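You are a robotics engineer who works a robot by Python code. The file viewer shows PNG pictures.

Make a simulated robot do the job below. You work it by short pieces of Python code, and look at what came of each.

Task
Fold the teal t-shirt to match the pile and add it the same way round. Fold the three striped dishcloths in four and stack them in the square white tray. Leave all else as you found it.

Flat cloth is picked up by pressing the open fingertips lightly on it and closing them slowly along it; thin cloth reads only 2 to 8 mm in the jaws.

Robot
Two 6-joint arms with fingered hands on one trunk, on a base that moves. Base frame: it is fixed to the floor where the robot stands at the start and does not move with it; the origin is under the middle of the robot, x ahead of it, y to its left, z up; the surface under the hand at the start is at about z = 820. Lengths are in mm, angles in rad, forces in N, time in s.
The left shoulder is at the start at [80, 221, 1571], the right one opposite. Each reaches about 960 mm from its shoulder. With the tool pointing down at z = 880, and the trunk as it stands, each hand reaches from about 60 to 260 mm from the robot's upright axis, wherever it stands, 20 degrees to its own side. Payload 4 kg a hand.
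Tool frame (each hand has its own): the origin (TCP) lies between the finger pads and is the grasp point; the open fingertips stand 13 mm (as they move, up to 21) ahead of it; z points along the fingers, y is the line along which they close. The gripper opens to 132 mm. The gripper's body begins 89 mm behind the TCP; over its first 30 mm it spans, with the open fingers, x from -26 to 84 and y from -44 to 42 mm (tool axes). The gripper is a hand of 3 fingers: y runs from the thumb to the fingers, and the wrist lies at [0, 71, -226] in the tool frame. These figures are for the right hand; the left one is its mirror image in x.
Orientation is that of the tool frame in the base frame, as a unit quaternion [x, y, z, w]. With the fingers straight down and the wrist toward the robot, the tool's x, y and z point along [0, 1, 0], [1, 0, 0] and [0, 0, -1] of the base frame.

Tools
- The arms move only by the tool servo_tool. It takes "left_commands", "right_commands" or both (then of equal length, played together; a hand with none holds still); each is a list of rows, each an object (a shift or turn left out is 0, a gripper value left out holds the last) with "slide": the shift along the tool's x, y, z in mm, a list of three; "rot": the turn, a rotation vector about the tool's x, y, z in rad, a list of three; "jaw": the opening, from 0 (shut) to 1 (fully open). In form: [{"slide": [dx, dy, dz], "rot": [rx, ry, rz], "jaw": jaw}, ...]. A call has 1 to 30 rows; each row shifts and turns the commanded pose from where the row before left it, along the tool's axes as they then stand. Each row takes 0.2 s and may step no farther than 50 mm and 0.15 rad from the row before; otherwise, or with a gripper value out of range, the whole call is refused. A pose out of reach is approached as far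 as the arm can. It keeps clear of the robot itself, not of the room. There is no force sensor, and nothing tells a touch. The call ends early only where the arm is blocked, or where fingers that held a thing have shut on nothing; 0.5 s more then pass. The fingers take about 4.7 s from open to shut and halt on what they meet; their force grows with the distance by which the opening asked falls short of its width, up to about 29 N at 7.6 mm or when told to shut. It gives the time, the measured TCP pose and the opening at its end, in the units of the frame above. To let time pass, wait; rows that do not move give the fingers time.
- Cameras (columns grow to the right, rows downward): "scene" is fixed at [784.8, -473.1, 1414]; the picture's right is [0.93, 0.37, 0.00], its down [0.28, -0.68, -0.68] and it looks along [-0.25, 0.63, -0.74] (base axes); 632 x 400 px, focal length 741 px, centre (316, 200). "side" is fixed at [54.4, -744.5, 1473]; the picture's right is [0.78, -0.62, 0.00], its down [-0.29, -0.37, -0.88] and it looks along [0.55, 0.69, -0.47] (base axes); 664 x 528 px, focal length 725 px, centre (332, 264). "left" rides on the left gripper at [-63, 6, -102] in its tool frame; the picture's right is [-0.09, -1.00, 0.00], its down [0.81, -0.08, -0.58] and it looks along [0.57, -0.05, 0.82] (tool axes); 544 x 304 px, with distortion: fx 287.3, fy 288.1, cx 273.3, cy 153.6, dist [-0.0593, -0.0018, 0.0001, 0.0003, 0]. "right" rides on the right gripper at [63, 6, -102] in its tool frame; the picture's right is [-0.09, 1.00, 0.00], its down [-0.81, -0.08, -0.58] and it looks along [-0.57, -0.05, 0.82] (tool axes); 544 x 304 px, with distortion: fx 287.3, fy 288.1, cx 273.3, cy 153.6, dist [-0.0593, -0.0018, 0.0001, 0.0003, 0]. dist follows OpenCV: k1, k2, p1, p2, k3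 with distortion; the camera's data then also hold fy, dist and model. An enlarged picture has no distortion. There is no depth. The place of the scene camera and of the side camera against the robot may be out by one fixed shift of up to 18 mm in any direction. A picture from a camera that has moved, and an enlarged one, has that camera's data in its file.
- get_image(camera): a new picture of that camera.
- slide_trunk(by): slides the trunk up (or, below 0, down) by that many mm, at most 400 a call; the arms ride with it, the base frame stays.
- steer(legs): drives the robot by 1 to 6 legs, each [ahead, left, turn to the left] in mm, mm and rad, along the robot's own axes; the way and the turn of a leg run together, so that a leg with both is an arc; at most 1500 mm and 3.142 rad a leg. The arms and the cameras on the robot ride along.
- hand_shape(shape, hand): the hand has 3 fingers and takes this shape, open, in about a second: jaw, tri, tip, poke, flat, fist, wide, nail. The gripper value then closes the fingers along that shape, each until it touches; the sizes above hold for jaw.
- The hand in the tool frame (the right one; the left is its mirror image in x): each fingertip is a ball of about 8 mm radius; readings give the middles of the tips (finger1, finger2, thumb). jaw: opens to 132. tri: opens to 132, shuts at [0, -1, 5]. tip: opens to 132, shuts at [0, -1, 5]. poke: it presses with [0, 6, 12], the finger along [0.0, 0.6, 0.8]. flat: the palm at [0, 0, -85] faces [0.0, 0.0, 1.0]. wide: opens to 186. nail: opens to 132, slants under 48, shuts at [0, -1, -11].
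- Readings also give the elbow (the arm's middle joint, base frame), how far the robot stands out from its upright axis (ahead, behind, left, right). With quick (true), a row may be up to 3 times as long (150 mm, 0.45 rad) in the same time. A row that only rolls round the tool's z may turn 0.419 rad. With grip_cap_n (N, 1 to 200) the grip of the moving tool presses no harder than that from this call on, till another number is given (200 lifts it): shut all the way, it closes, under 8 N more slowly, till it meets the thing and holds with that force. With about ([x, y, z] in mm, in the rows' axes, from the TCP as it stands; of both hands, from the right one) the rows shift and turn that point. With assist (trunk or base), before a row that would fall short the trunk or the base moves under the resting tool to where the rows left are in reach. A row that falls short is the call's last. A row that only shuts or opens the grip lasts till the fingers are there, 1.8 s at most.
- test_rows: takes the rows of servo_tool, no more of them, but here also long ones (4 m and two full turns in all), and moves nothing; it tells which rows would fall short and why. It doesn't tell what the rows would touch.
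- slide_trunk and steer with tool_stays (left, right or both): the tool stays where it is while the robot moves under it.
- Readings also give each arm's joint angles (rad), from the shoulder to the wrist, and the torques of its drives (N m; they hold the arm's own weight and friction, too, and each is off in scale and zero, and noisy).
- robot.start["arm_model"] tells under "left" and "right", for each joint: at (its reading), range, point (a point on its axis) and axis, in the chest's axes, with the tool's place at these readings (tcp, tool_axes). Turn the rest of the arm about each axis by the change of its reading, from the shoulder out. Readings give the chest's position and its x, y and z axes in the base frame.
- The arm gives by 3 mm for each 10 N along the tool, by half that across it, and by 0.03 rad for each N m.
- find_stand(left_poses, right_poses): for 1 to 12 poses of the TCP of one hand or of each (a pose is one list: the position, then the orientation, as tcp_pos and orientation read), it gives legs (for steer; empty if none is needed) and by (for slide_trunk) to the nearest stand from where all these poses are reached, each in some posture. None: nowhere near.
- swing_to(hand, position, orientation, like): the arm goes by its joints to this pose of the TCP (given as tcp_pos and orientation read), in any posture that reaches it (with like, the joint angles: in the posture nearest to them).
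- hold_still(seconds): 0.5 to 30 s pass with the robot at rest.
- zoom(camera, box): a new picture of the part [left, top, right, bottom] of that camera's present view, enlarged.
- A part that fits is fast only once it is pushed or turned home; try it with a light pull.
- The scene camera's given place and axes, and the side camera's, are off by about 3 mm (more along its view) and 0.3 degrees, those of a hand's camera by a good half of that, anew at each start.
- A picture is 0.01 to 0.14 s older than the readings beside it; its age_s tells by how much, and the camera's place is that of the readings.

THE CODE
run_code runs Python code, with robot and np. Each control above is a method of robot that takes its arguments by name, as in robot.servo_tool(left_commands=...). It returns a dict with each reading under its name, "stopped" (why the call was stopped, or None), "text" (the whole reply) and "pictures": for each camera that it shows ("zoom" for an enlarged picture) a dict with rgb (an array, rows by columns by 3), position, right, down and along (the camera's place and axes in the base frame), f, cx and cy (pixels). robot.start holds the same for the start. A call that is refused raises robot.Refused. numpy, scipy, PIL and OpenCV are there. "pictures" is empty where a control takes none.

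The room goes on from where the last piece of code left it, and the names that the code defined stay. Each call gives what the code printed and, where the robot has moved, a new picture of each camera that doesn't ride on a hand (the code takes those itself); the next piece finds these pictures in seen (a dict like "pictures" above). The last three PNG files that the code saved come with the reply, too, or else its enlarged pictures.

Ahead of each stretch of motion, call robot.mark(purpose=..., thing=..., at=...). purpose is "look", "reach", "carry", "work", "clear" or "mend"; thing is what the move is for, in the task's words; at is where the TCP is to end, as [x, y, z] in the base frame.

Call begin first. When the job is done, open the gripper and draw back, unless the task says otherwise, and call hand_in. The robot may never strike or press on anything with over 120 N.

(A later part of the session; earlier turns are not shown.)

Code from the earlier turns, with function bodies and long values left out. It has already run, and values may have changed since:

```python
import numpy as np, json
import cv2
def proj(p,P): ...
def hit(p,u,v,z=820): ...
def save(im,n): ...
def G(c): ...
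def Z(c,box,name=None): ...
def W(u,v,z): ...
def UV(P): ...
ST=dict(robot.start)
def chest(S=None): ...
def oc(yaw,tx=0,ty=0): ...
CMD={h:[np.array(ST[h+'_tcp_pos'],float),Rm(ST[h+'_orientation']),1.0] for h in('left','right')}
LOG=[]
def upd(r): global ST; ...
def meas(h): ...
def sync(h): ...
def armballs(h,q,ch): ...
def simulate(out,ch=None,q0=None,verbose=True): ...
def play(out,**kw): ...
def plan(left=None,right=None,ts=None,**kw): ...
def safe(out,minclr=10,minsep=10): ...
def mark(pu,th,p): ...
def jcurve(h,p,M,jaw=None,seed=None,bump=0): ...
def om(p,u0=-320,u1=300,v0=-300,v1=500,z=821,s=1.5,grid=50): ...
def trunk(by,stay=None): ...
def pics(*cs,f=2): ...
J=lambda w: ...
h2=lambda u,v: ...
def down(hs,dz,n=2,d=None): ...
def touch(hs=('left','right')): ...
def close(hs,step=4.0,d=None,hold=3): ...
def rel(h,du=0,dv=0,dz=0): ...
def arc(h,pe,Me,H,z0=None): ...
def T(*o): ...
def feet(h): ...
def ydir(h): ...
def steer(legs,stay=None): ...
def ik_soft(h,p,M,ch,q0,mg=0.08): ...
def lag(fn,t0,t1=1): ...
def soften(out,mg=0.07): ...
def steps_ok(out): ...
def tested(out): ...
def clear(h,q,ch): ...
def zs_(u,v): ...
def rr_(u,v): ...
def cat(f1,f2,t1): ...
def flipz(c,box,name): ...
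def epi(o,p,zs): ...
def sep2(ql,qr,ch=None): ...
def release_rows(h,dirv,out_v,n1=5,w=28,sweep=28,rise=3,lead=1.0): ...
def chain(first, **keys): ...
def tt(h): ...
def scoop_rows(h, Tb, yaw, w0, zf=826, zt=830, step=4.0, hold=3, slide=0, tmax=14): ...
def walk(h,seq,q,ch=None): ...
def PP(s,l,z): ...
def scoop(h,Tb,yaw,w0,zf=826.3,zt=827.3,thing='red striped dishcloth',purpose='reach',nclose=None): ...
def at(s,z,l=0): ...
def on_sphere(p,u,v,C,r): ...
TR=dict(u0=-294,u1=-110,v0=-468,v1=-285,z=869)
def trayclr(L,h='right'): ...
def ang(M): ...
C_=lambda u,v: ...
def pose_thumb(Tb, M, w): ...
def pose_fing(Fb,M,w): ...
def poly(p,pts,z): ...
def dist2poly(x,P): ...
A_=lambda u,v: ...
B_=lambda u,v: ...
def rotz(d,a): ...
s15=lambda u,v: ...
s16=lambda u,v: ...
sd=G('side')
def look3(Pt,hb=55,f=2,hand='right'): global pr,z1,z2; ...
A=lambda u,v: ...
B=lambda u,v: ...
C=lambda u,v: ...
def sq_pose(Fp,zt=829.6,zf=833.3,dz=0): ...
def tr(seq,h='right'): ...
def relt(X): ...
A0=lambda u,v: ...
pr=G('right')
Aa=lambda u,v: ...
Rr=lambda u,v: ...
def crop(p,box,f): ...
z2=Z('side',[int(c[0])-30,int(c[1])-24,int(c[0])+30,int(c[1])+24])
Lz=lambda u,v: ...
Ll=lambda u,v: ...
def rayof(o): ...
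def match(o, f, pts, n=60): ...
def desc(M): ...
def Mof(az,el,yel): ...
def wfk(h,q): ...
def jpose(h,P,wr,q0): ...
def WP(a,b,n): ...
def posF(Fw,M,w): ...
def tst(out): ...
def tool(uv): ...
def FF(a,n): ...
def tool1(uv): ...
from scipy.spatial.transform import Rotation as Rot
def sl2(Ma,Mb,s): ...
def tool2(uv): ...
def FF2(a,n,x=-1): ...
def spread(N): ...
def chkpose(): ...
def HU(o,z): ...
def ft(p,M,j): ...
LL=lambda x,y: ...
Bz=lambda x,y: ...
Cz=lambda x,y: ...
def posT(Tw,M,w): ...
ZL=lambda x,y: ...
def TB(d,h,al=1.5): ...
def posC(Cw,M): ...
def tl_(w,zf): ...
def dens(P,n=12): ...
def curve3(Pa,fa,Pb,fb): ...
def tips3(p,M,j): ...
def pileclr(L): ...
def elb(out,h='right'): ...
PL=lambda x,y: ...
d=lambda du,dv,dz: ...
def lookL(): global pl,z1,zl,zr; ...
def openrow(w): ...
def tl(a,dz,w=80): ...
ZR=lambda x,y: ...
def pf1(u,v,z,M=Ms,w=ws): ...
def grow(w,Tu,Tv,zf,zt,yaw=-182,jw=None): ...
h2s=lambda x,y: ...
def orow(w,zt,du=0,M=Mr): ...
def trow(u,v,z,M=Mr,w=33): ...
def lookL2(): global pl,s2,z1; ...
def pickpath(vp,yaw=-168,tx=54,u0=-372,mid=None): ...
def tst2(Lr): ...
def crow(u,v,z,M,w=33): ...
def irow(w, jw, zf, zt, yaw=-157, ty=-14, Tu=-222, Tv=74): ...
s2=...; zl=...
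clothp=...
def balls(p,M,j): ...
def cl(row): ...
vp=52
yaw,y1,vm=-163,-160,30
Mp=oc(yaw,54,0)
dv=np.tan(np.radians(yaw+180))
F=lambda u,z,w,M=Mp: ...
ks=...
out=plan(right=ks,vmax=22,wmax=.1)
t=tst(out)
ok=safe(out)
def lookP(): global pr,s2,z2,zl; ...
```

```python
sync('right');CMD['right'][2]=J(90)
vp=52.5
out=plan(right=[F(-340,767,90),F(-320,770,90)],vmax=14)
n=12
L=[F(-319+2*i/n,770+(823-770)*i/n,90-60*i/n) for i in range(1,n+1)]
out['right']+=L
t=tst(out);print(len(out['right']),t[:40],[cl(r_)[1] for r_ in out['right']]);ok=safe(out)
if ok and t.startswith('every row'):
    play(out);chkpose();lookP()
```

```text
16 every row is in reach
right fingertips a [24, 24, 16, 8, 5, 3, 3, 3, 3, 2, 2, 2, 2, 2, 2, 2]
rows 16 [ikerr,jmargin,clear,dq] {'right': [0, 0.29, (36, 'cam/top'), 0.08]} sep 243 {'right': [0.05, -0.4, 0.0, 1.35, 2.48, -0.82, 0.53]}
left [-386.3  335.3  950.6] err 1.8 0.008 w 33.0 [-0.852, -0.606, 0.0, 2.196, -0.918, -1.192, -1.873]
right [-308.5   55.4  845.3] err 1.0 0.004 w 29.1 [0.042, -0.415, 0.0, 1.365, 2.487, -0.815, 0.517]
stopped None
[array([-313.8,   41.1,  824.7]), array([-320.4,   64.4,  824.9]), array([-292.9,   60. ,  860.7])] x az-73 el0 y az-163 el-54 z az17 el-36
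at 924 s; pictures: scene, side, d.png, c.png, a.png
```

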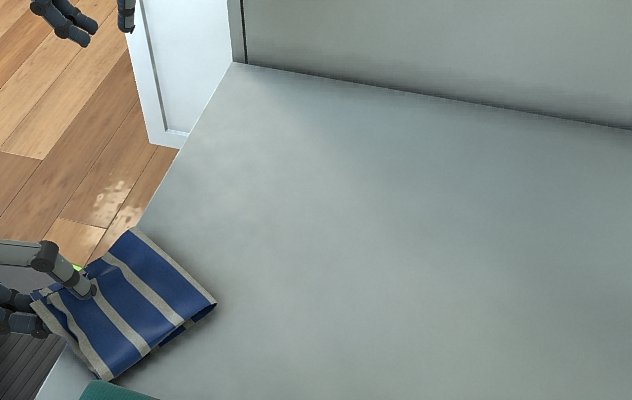

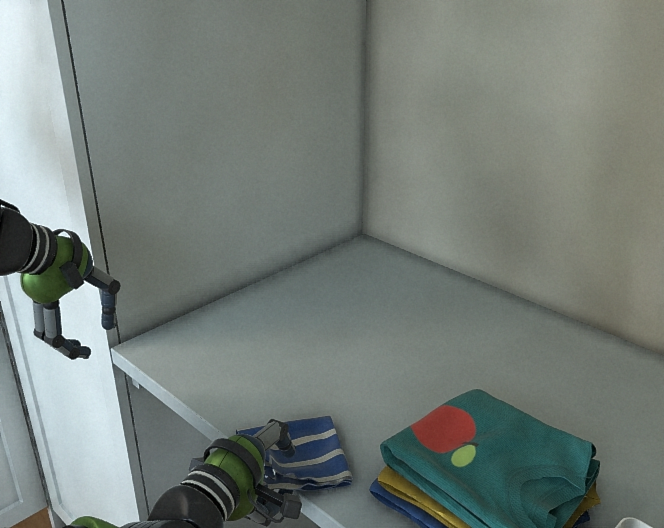

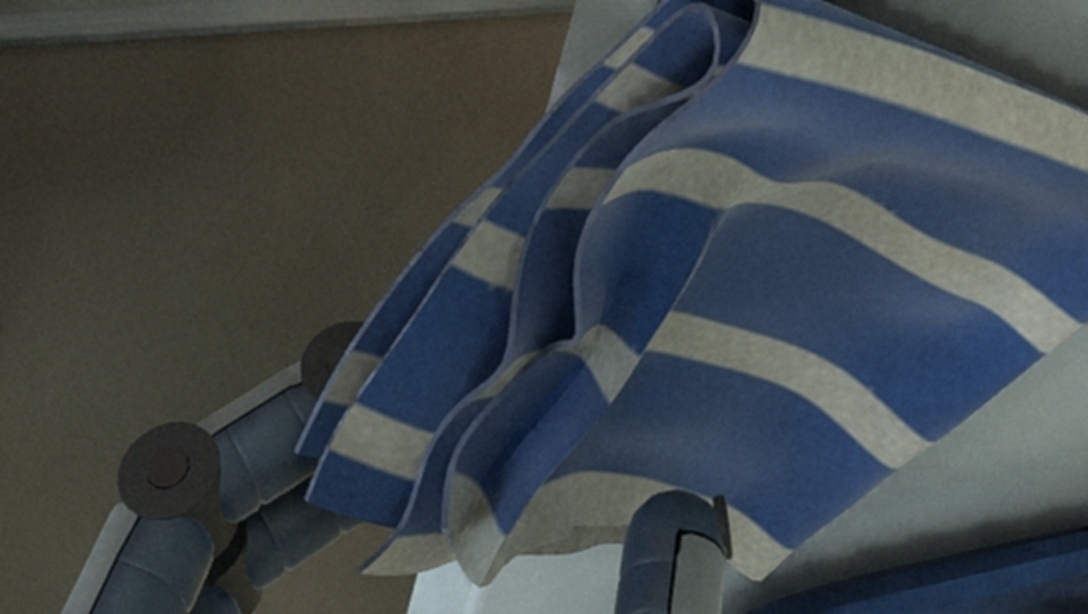

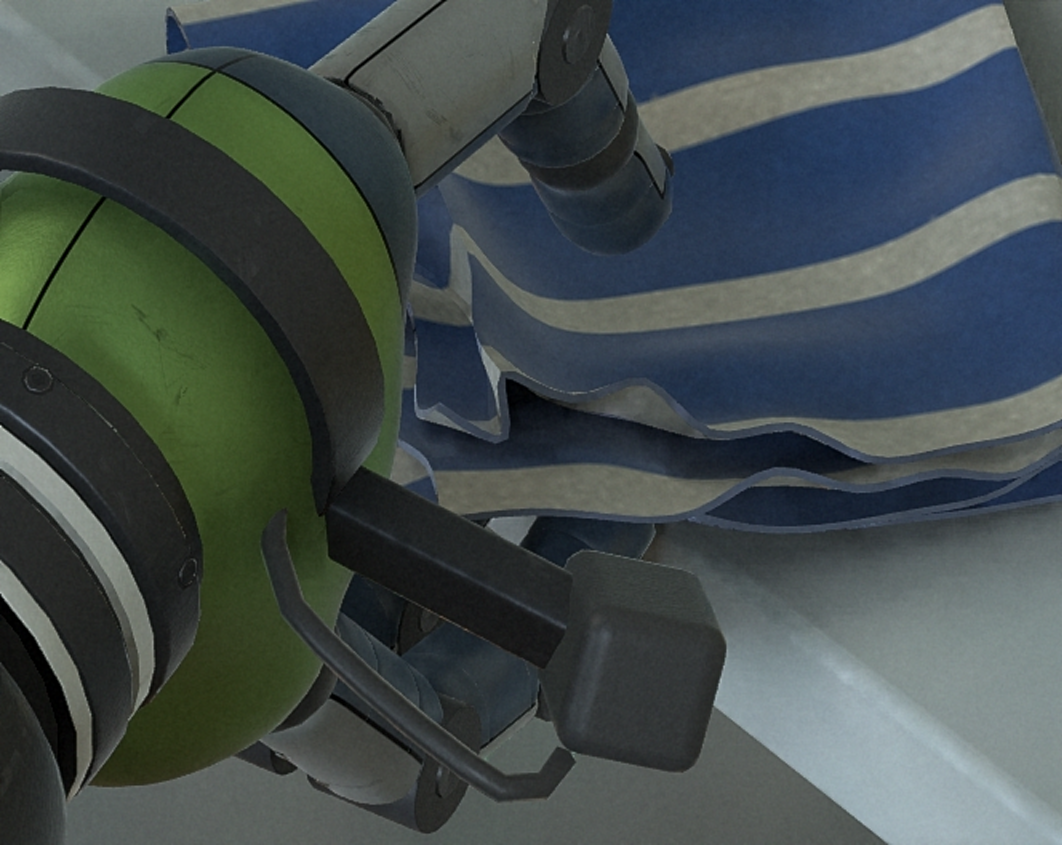

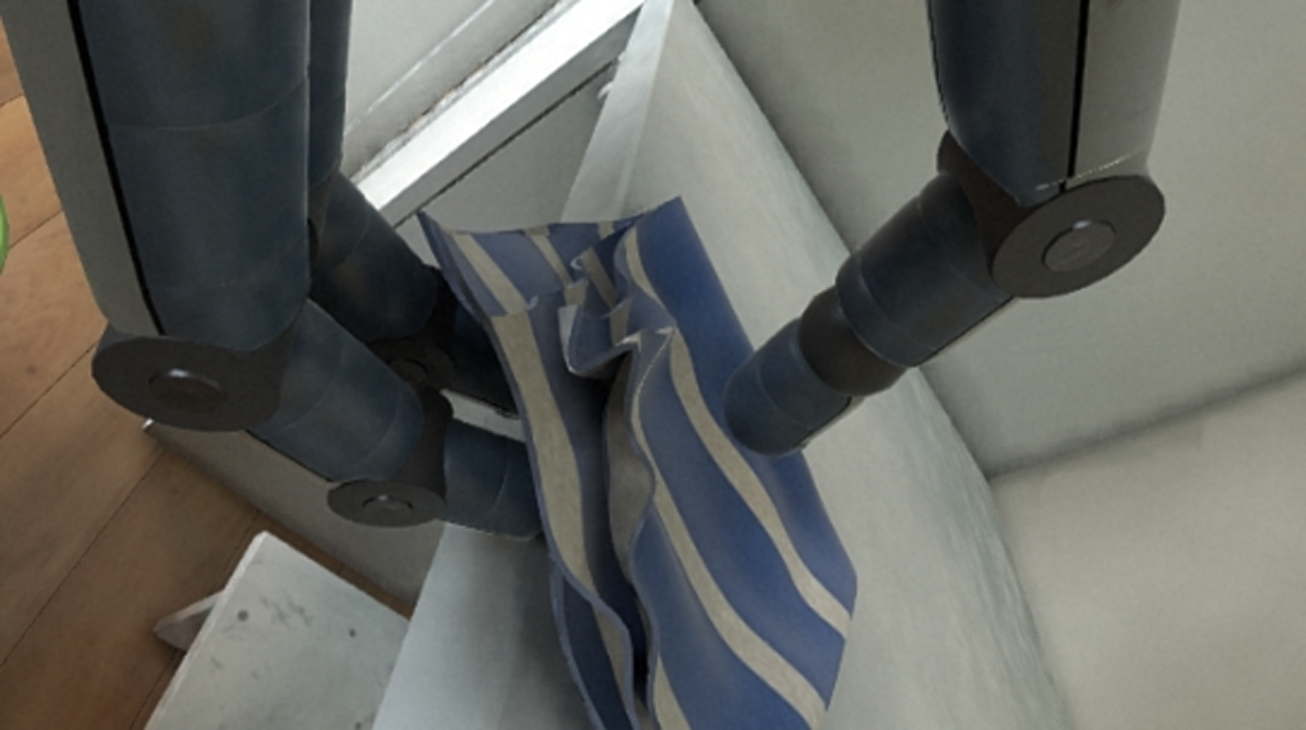

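```python
p0,M0=CMD['right'][0].copy(),CMD['right'][1].copy()
y=M0[:,1]
L=[(p0+y*s,M0,J(w)) for s,w in((1.5,25),(3,20),(4.5,15),(5.5,0),(6,0),(6,0),(6,0))]
t=tst({'right':L});print(t[:40])
if t.startswith('every row'):
    play({'right':L});chkpose();lookP();print(ST['right_fingertips'])
```

```text
every row is in reach
right fingertips a
left [-386.3  335.3  950.6] err 1.8 0.008 w 33.0 [-0.852, -0.606, 0.0, 2.196, -0.918, -1.192, -1.873]
right [-311.4   54.   841.4] err 1.7 0.002 w 0.7 [0.056, -0.414, 0.0, 1.349, 2.477, -0.833, 0.518]
stopped None
[array([-305.2,   43.3,  835.3]), array([-311.8,   65.9,  837. ]), array([-300.2,   57.9,  851.1])] x az-73 el0 y az-163 el-54 z az17 el-36
[[12.0, 3.2, 5.9], [-11.5, 1.7, 5.1], [-0.5, -14.8, 3.9]]
at 927 s; pictures: scene, side, d.png, c.png, a.png
```

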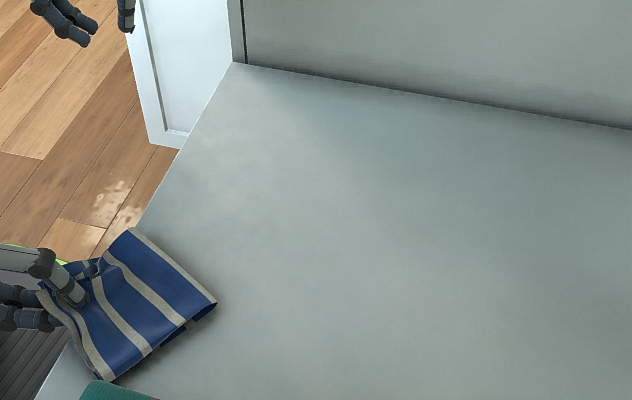

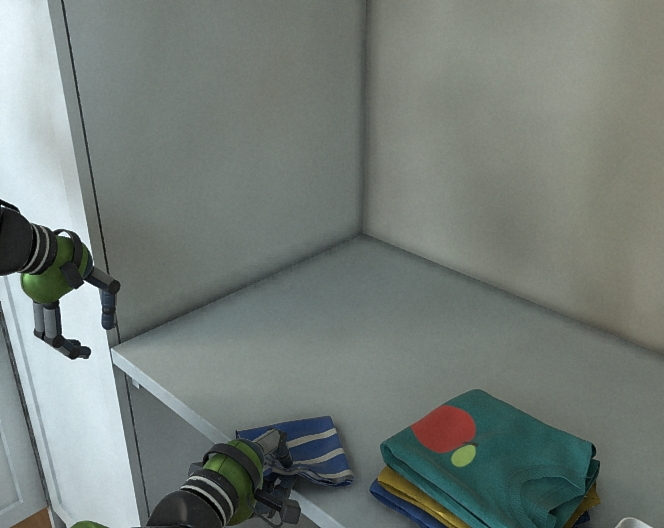

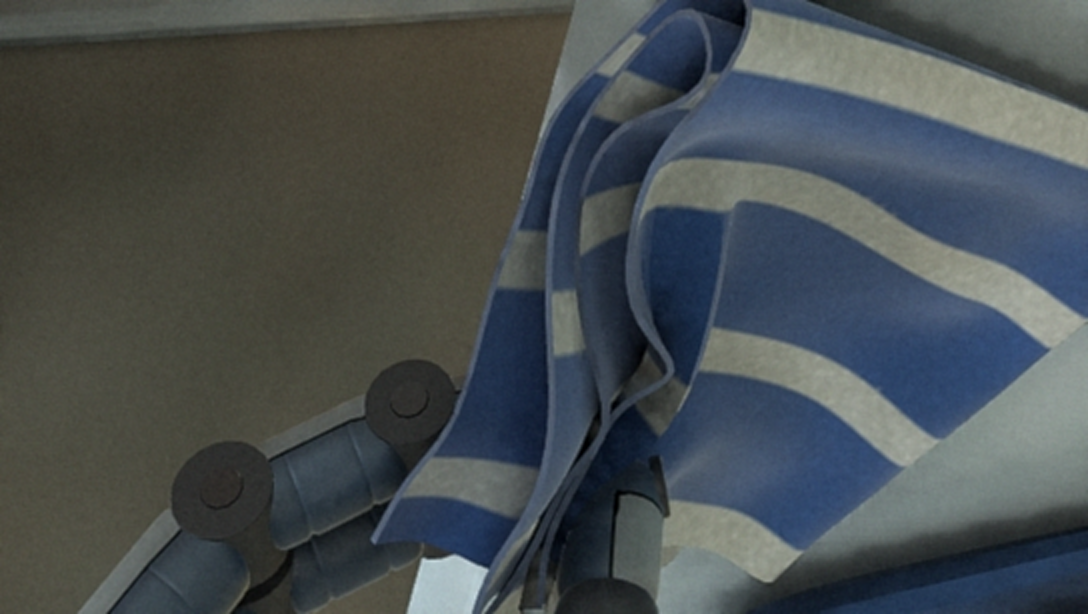

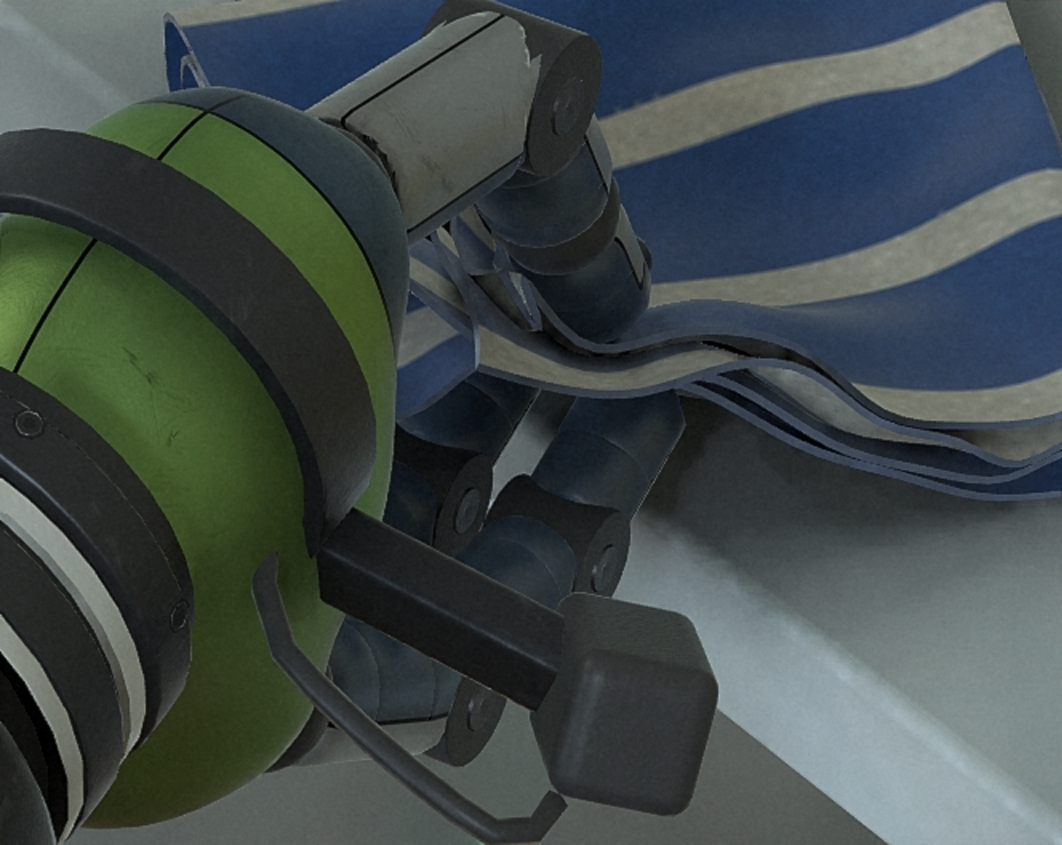

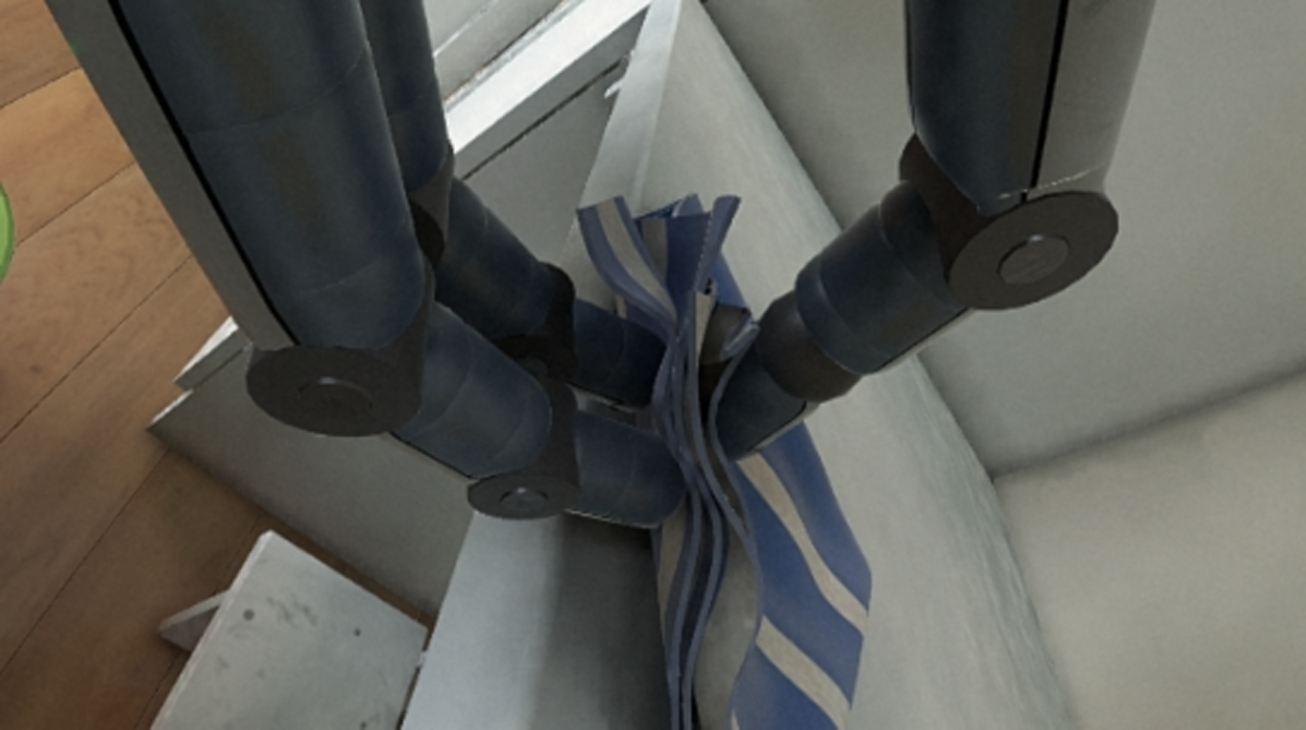

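```python
for i in range(222,240):
    s=LOG[i];M=Rot.from_quat(s['right_orientation']).as_matrix();p=UV(np.array(s['right_tcp_pos']))
    print(i,s['clock'],p,desc(M),s['right_width'],s['right_fingertips'],s['robot x, y, heading'],s['chest position'],UV(np.array(s['left_tcp_pos'])))
```

```text
222 641.3 [-305.9   64.7  843.2] x az-78 el-0 y az-168 el-54 z az12 el-36 30.3 [[11.8, 24.6, 4.5], [-11.4, 20.9, 4.6], [-0.2, -20.2, 3.5]] [-26.9, -36.0, -0.002] [-25.8, -29.5, 1509.8] [-420.   371.4  944.9]
223 644.0 [-308.7   67.   842.4] x az-78 el-0 y az-168 el-54 z az12 el-36 0.0 [[11.8, 6.9, 6.1], [-12.0, 6.5, 6.9], [-0.2, -9.0, 6.1]] [-26.9, -36.0, -0.001] [-25.6, -29.4, 1509.8] [-419.8  371.6  944.9]
224 646.5 [-284.9   71.8  893.6] x az-70 el-0 y az-160 el-32 z az20 el-58 0.0 [[11.8, 6.9, 6.1], [-12.0, 6.5, 6.9], [-0.7, -8.9, 4.5]] [-26.9, -36.0, -0.001] [-25.4, -29.4, 1509.8] [-419.7  371.6  944.9]
225 649.2 [-283.1   50.1 1056.5] x az-50 el-0 y az-140 el-4 z az40 el-86 0.0 [[12.0, 8.1, 5.4], [-12.0, 6.5, 6.9], [-0.7, -8.9, 4.5]] [-26.9, -36.0, -0.001] [-24.7, -29.3, 1509.8] [-419.3  371.6  944.7]
226 651.2 [-135.5   31.6 1055.5] x az-50 el-0 y az-140 el-4 z az44 el-86 0.0 [[12.0, 8.1, 5.4], [-12.0, 6.5, 6.9], [-0.7, -8.9, 4.5]] [123.7, -30.4, -0.004] [124.4, -29.6, 1509.8] [-272.1  353.2  944.2]
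227 656.3 [-188.3 -305.3 1030.6] x az-40 el10 y az-127 el-15 z az19 el-72 0.0 [[12.0, 8.1, 5.4], [-12.0, 6.5, 6.9], [-0.7, -8.9, 4.5]] [123.5, -30.3, -0.003] [122.1, -30.6, 1509.8] [-273.7  352.8  944.8]
228 663.6 [-229.1 -408.3  865.4] x az-36 el0 y az-126 el15 z az-126 el-75 0.0 [[12.0, 8.1, 5.4], [-12.0, 6.5, 6.9], [-0.3, -8.0, 4.1]] [123.5, -30.3, -0.003] [122.3, -31.0, 1509.8] [-273.6  352.6  944.8]
229 665.3 [-242.8 -424.   873.1] x az-39 el0 y az-129 el24 z az-129 el-66 45.1 [[12.2, 29.6, 4.2], [-11.9, 30.2, 5.9], [-0.2, -31.6, 3.8]] [123.5, -30.3, -0.003] [122.4, -30.9, 1509.8] [-273.6  352.6  944.8]
230 668.2 [-160.9 -400.  1011.5] x az-45 el10 y az-135 el-0 z az-44 el-80 49.5 [[12.5, 32.7, 5.1], [-12.1, 33.5, 5.5], [-0.8, -33.7, 3.3]] [123.5, -30.3, -0.003] [122.4, -31.1, 1509.8] [-273.6  352.5  944.8]
231 669.7 [ -71.8 -344.7 1007.2] x az-51 el12 y az-140 el-4 z az-31 el-77 55.5 [[11.9, 36.1, 5.0], [-11.8, 35.8, 5.5], [0.6, -37.1, 3.9]] [123.5, -30.3, -0.004] [122.7, -30.6, 1509.8] [-273.6  352.8  944.8]
232 672.0 [ 158.2 -234.6  967.1] x az-73 el10 y az-160 el-17 z az-12 el-70 59.3 [[12.3, 37.3, 5.6], [-12.0, 38.0, 4.7], [-0.2, -39.2, 3.3]] [123.5, -30.3, -0.004] [123.5, -30.3, 1509.8] [-273.5  353.1  944.8]
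233 673.4 [ 177.1 -156.3 1003.4] x az-50 el15 y az-137 el-12 z az-10 el-71 35.9 [[12.1, 25.8, 4.9], [-12.1, 26.9, 5.1], [0.0, -26.5, 4.1]] [123.5, -30.3, -0.004] [123.6, -30.1, 1509.8] [-273.4  353.2  944.8]
234 675.8 [ 176.2 -155.6  898.2] x az-50 el15 y az-137 el-12 z az-10 el-71 36.2 [[12.1, 25.8, 4.9], [-12.1, 26.9, 5.1], [0.0, -26.5, 4.1]] [123.5, -30.3, -0.003] [123.3, -30.0, 1405.7] [-273.3  353.1  945.4]
235 678.9 [ 179.  -160.4  855.8] x az-50 el15 y az-137 el-12 z az-10 el-71 0.0 [[11.9, 5.3, 7.2], [-12.5, 3.2, 6.4], [0.5, -5.8, 5.2]] [123.5, -30.3, -0.003] [123.5, -30.0, 1405.7] [-273.2  353.   945.1]
236 680.3 [ 172.4 -160.2  895.9] x az-50 el15 y az-137 el-12 z az-9 el-71 0.0 [[11.9, 3.3, 6.3], [-11.7, 2.8, 4.6], [0.3, -3.5, 3.4]] [123.5, -30.3, -0.003] [123.4, -30.0, 1405.7] [-273.2  353.   945.1]
237 684.2 [  63.6   30.9 1017.4] x az-70 el0 y az-160 el-8 z az19 el-82 0.0 [[11.9, 3.3, 6.3], [-11.7, 2.8, 4.6], [0.3, -3.5, 3.4]] [123.5, -30.3, -0.003] [123.0, -29.5, 1405.7] [-273.   353.6  944.6]
238 686.5 [  64.    31.8 1121.8] x az-70 el0 y az-160 el-8 z az19 el-82 0.0 [[11.9, 3.3, 6.3], [-11.7, 2.8, 4.6], [0.3, -3.5, 3.4]] [123.5, -30.3, -0.003] [123.0, -29.4, 1509.5] [-272.9  353.8  943.9]
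239 702.0 [  58.5   26.2 1102.2] x az-20 el-0 y az-110 el-3 z az70 el-87 0.0 [[11.9, 3.3, 6.3], [-11.9, 0.4, 4.8], [0.0, -3.2, 3.6]] [123.5, -30.3, -0.003] [125.0, -30.5, 1509.5] [  56.5  145.5 1051.8]
at 927 s; pictures: none, as the robot has not moved
```

```python
sync('right');CMD['right'][2]=0
ks=[(W(-301,58,864),oc(-161,46,0),0),(W(-285,62,897),oc(-157,32,0),0),(W(-272,64,935),oc(-152,20,0),0)]
out=plan(right=ks,vmax=14,wmax=.07);t=tst(out);print(len(out['right']),t[:140]);ok=safe(out);print([(float(q[0]),float(q[1]),float(q[4]),float(q[5])) for q in elb(out)])
if ok and t.startswith('every row'):
    mark('carry','blue striped dishcloth',W(-222,-408,876));play(out);chkpose()
    look3(W(-255,65,890),75);print(ST['right_fingertips'])
    pl=G('left');c0=proj(pl,W(-255,65,890));x,y=int(c0[0]),int(min(c0[1],244))
    zl=Z('left',[x-105,y-60,x+105,y+60]);save(cv2.resize(zl['rgb'],None,fx=2,fy=2,interpolation=cv2.INTER_CUBIC),'d.png')
```

```text
11 every row is in reach
right fingertips at the last pose, as now bent (base frame): [[447.0, -180.0, 929.0], [433.0, -160.0, 929.0], [453.0, 
rows 11 [ikerr,jmargin,clear,dq] {'right': [0, 0.42, (42, 'cam/top'), 0.27]} sep 221 {'right': [-0.06, -0.31, 0.0, 1.94, 0.7, -0.79, 2.3]}
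[(0.05, -0.41, 2.44, -0.8), (0.04, -0.43, 2.34, -0.69), (0.03, -0.44, 2.18, -0.6), (0.01, -0.44, 1.97, -0.53), (0.0, -0.44, 1.72, -0.49), (-0.01, -0.42, 1.45, -0.48), (-0.02, -0.41, 1.2, -0.52), (-0.03, -0.38, 0.99, -0.58), (-0.04, -0.35, 0.84, -0.67), (-0.05, -0.32, 0.73, -0.75), (-0.06, -0.31, 0.7, -0.79)]
left [-386.1  335.3  950.6] err 2.0 0.008 w 33.0 [-0.852, -0.606, 0.0, 2.196, -0.918, -1.192, -1.873]
right [-272.3   64.1  934.5] err 0.6 0.008 w 0.9 [-0.066, -0.325, 0.0, 1.95, 0.691, -0.77, 2.311]
stopped None
[[12.0, 3.2, 5.9], [-11.8, 3.0, 5.8], [0.0, -13.9, 3.5]]
at 930 s; pictures: scene, side, b.png, c.png, d.png
```

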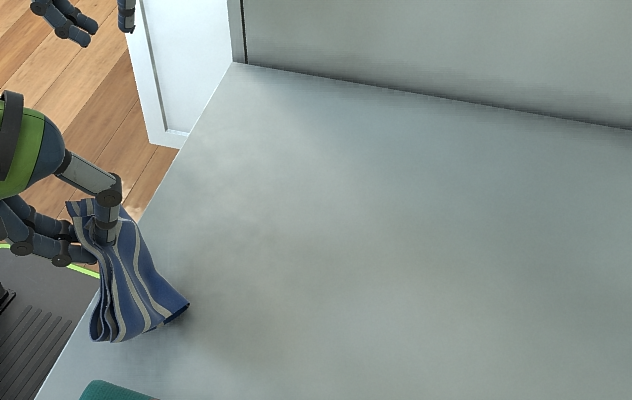

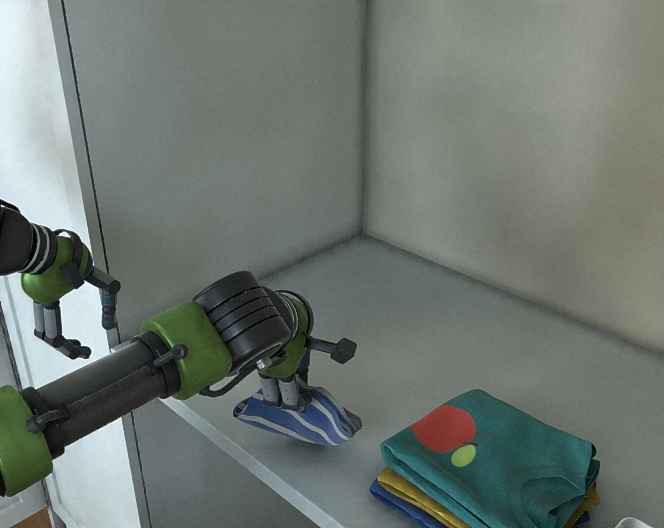

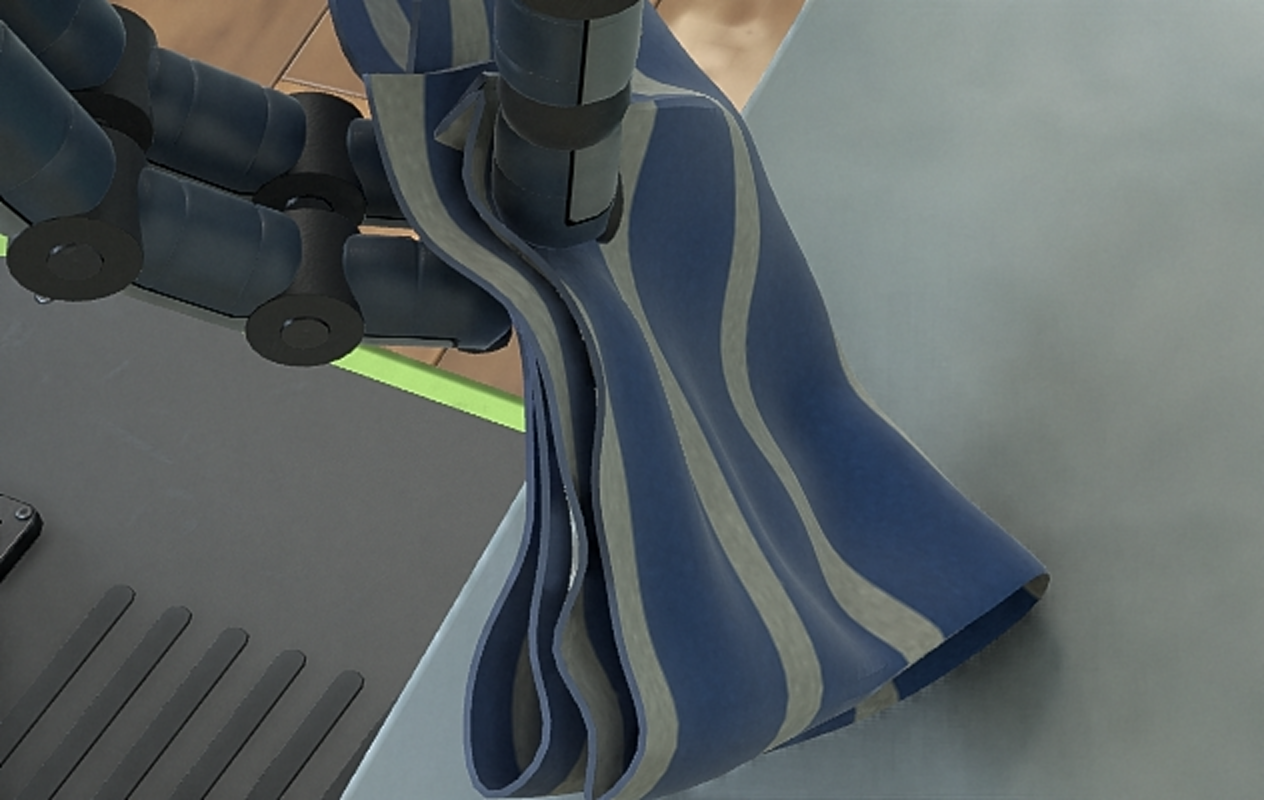

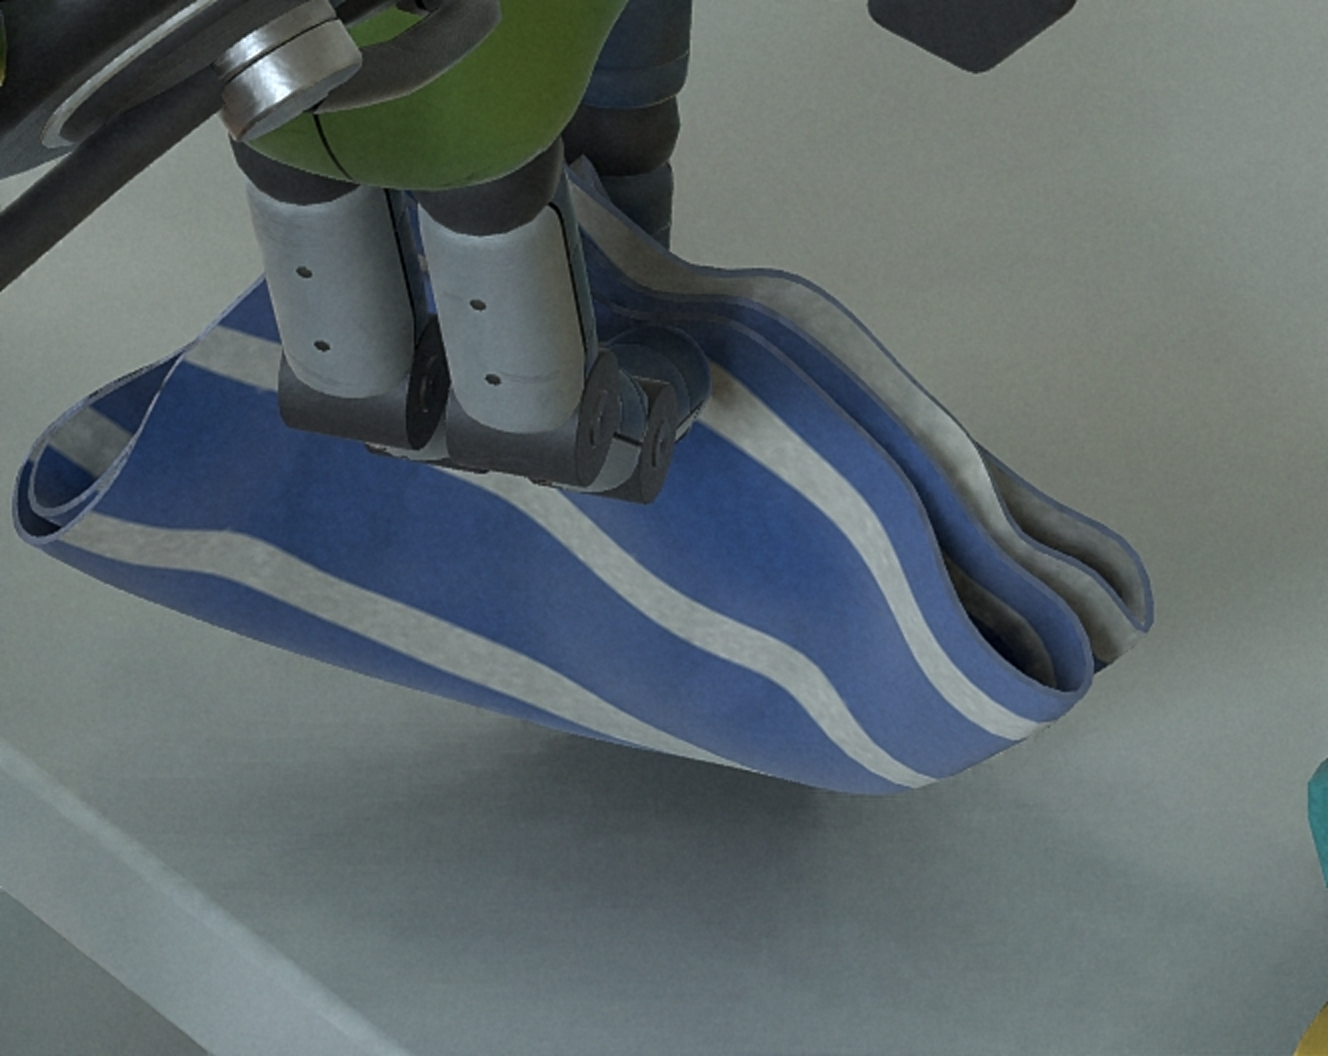

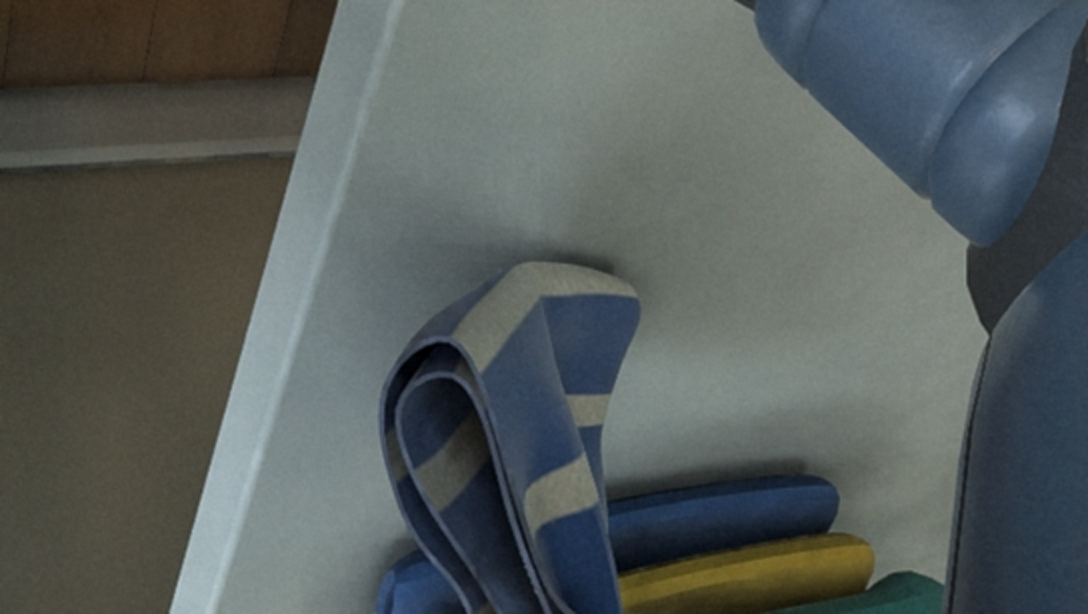

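```python
ks=[(W(-268,62,985),oc(-146,11,0),0),(W(-276,52,1056),oc(-140,4,0),0)]
out=plan(right=ks,vmax=22,wmax=.08);t=tst(out);print(len(out['right']),t[:40]);ok=safe(out)
if ok and t.startswith('every row'):
    play(out);chkpose()
    x,y,hd=ST['robot x, y, heading'];leg=[round(123.6-x,1),round(-30.4-y,1),0.0];print(leg,hd)
    r=upd(robot.steer(legs=[leg]));print(r['text'][:900])
    sync('left');sync('right');CMD['right'][2]=0;CMD['left'][2]=J(33)
    ch=chest();c,Cc=ch
    chkpose();look3(np.array(ST['right_tcp_pos'])+[0,0,-65],80)
```

```text
7 every row is in reach
right fingertips a
rows 7 [ikerr,jmargin,clear,dq] {'right': [0, 0.38, (125, 'cam/top'), 0.14]} sep 208 {'right': [-0.07, -0.08, 0.0, 2.18, 0.5, -1.5, 2.51]}
left [-385.8  335.2  950.5] err 2.2 0.008 w 33.0 [-0.852, -0.606, 0.0, 2.196, -0.918, -1.192, -1.873]
right [-276.4   52.7 1055.5] err 1.0 0.01 w 0.6 [-0.079, -0.094, 0.0, 2.204, 0.483, -1.496, 2.519]
stopped None
[143.0, 16.0, 0.0] 0.003
clock: 933.7
left_tcp_pos: [443.9, 99.6, 949.9]
left_orientation: [0.777, -0.614, 0.084, -0.11]
left_width: 33.0
left_shape: jaw
left_fingertips: [[-12.2, 24.4, 5.7], [12.1, 25.3, 5.1], [-0.2, -26.1, 3.9]]
left_joint angles: [-0.85, -0.606, 0.0, 2.196, -0.918, -1.192, -1.873]
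left_joint torques: [-1.54, -2.59, -0.6, 7.97, -0.73, 0.21, 0.03]
left_elbow: [90.0, 326.0, 1180.0]
right_tcp_pos: [586.1, -168.1, 1054.5]
right_orientation: [0.929, -0.37, 0.015, -0.03]
right_width: 0.6
right_shape: jaw
right_fingertips: [[12.0, 3.2, 5.9], [-11.8, 3.0, 5.8], [0.5, -12.3, 2.9]]
right_joint angles: [-0.079, -0.093, 0.0, 2.203, 0.483, -1.497, 2.519]
right_joint torques: [0.66, 7.71, -1.67, 5.67, 0.61, 0.17, -0.16]
right_elbow: [211.0, -253.0, 1133.0]
trunk travel left (down, up): [-762.0, 78.0]
robot x, y, heading: [129.0, -32.3, -0.006]
stands out: [520.0, 290.0, 440.0, 300.0]
chest position: [132.5,
left [-236.5  331.4  949.9] err 0.0 0.0 w 33.0 [-0.85, -0.606, 0.0, 2.196, -0.918, -1.192, -1.873]
right [-128.    48.4 1054.5] err 0.0 0.0 w 0.6 [-0.079, -0.093, 0.0, 2.203, 0.483, -1.497, 2.519]
stopped None
at 935 s; pictures: scene, side, a.png, b.png, c.png
```

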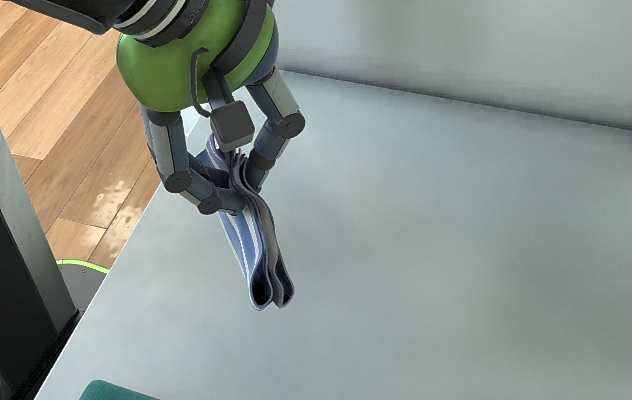

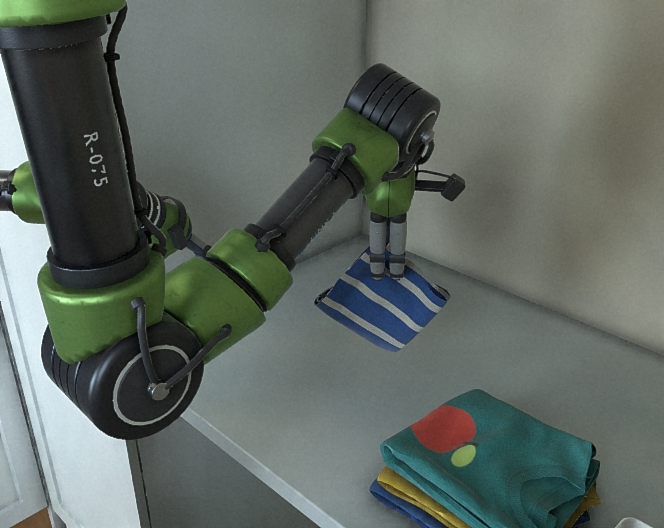

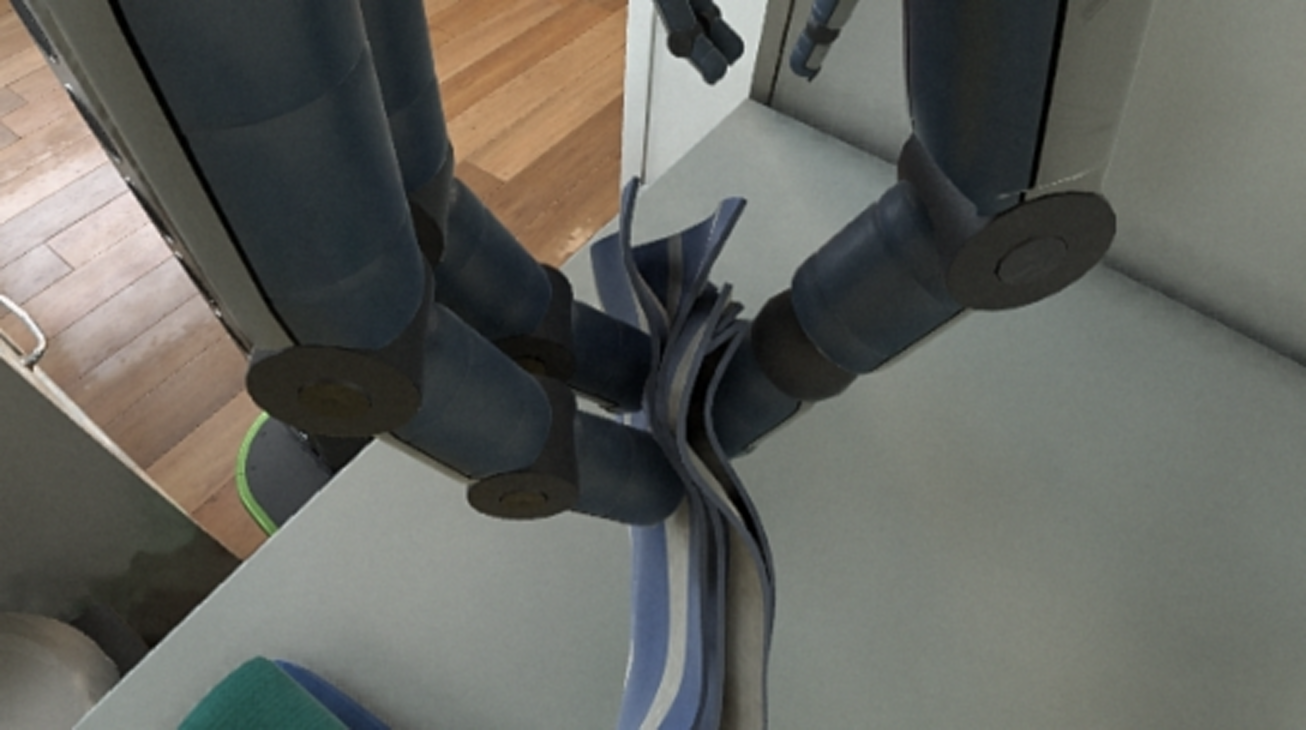

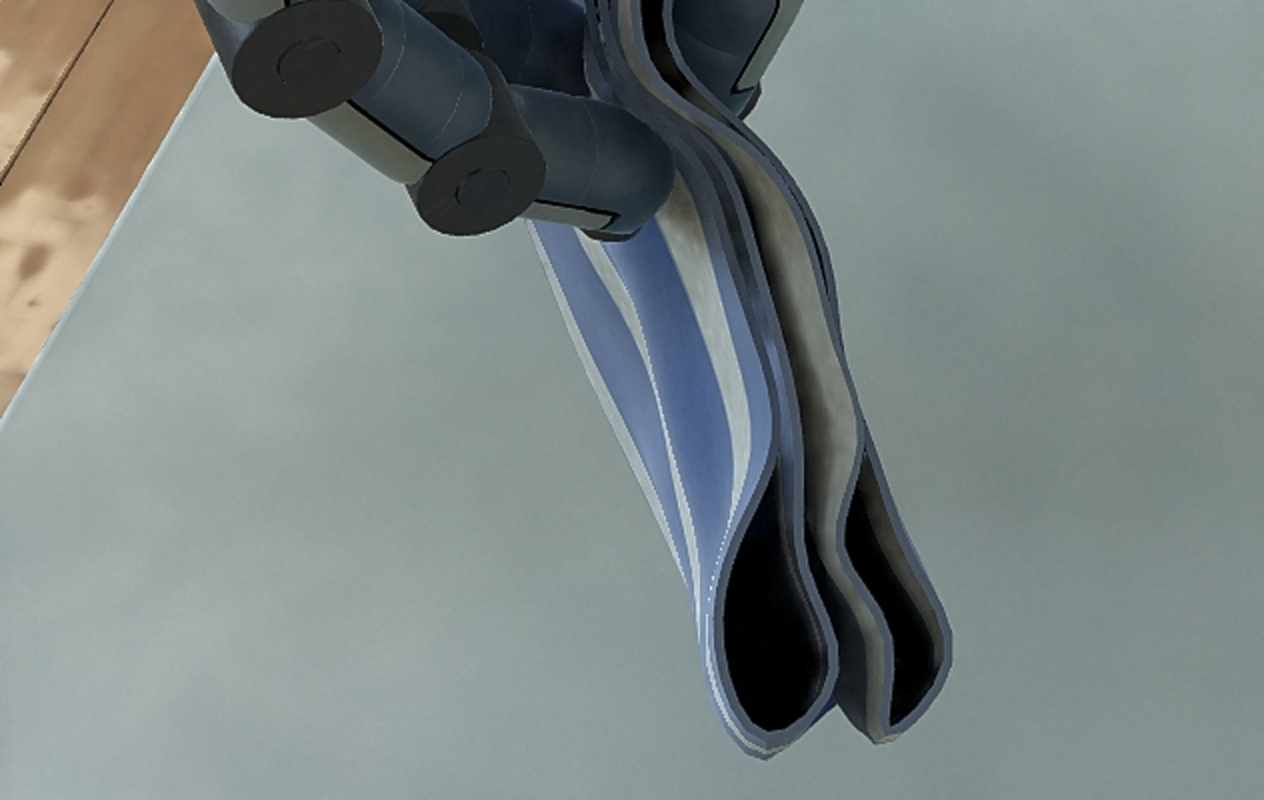

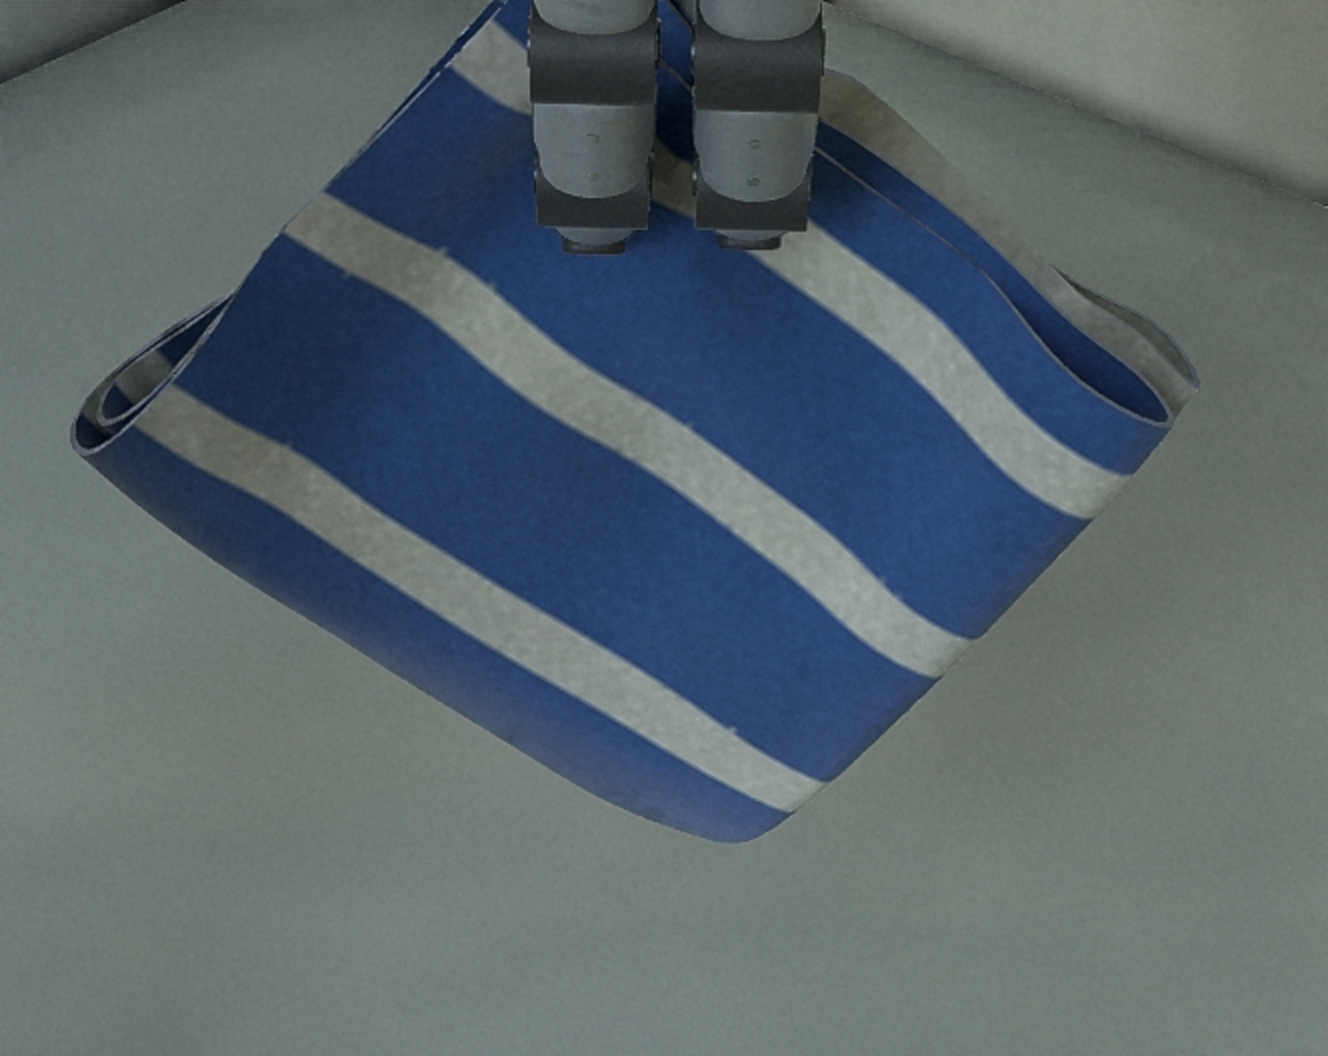

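```python
p,M=meas('right')
def tool(X): return M.T@(W(*X)-p)
for nm,a,b in[('right low',B(765,758),C(1172,420)),('right top',B(880,742),C(1198,385))]:
    X,e=T(a,b);print(nm,X,e,tool(X))
pl=G('left');c0=proj(pl,p+np.array([0,0,-65]));print(c0)
save(cv2.resize(pl['rgb'],None,fx=2.4,fy=2.4,interpolation=cv2.INTER_CUBIC),'d.png')
def onplane(o,y0):
    X0=hit(o[0],o[1],o[2],900);X1=hit(o[0],o[1],o[2],1100);a=M.T@(X0-p);b=M.T@(X1-p);s=(y0-a[1])/(b[1]-a[1]);return a+s*(b-a)
for y0 in(-15,-5,5): print(y0,'tip',onplane(C(735,842),y0),'left',onplane(C(75,445),y0))
z1=Z('scene',[150,90,390,330]);save(cv2.resize(z1['rgb'],None,fx=2,fy=2,interpolation=cv2.INTER_CUBIC),'b.png')
print(TR)
```

```text
right low [ -86.8  -16.6 1017.7] [2.8, 2.8] [76.1 12.1 36.5]
right top [ -74.   -11.4 1017. ] [2.0, 2.0] [80.2 -1.  38.1]
[330.1 399.4]
-15 tip [ 11.8 -15.  139.6] left [-95.2 -15.   65.7]
-5 tip [ 11.6  -5.  131.7] left [-94.   -5.   58.7]
5 tip [ 11.5   5.  123.7] left [-92.8   5.   51.7]
{'u0': -294, 'u1': -110, 'v0': -468, 'v1': -285, 'z': 869}
at 935 s; pictures: d.png, b.png
```

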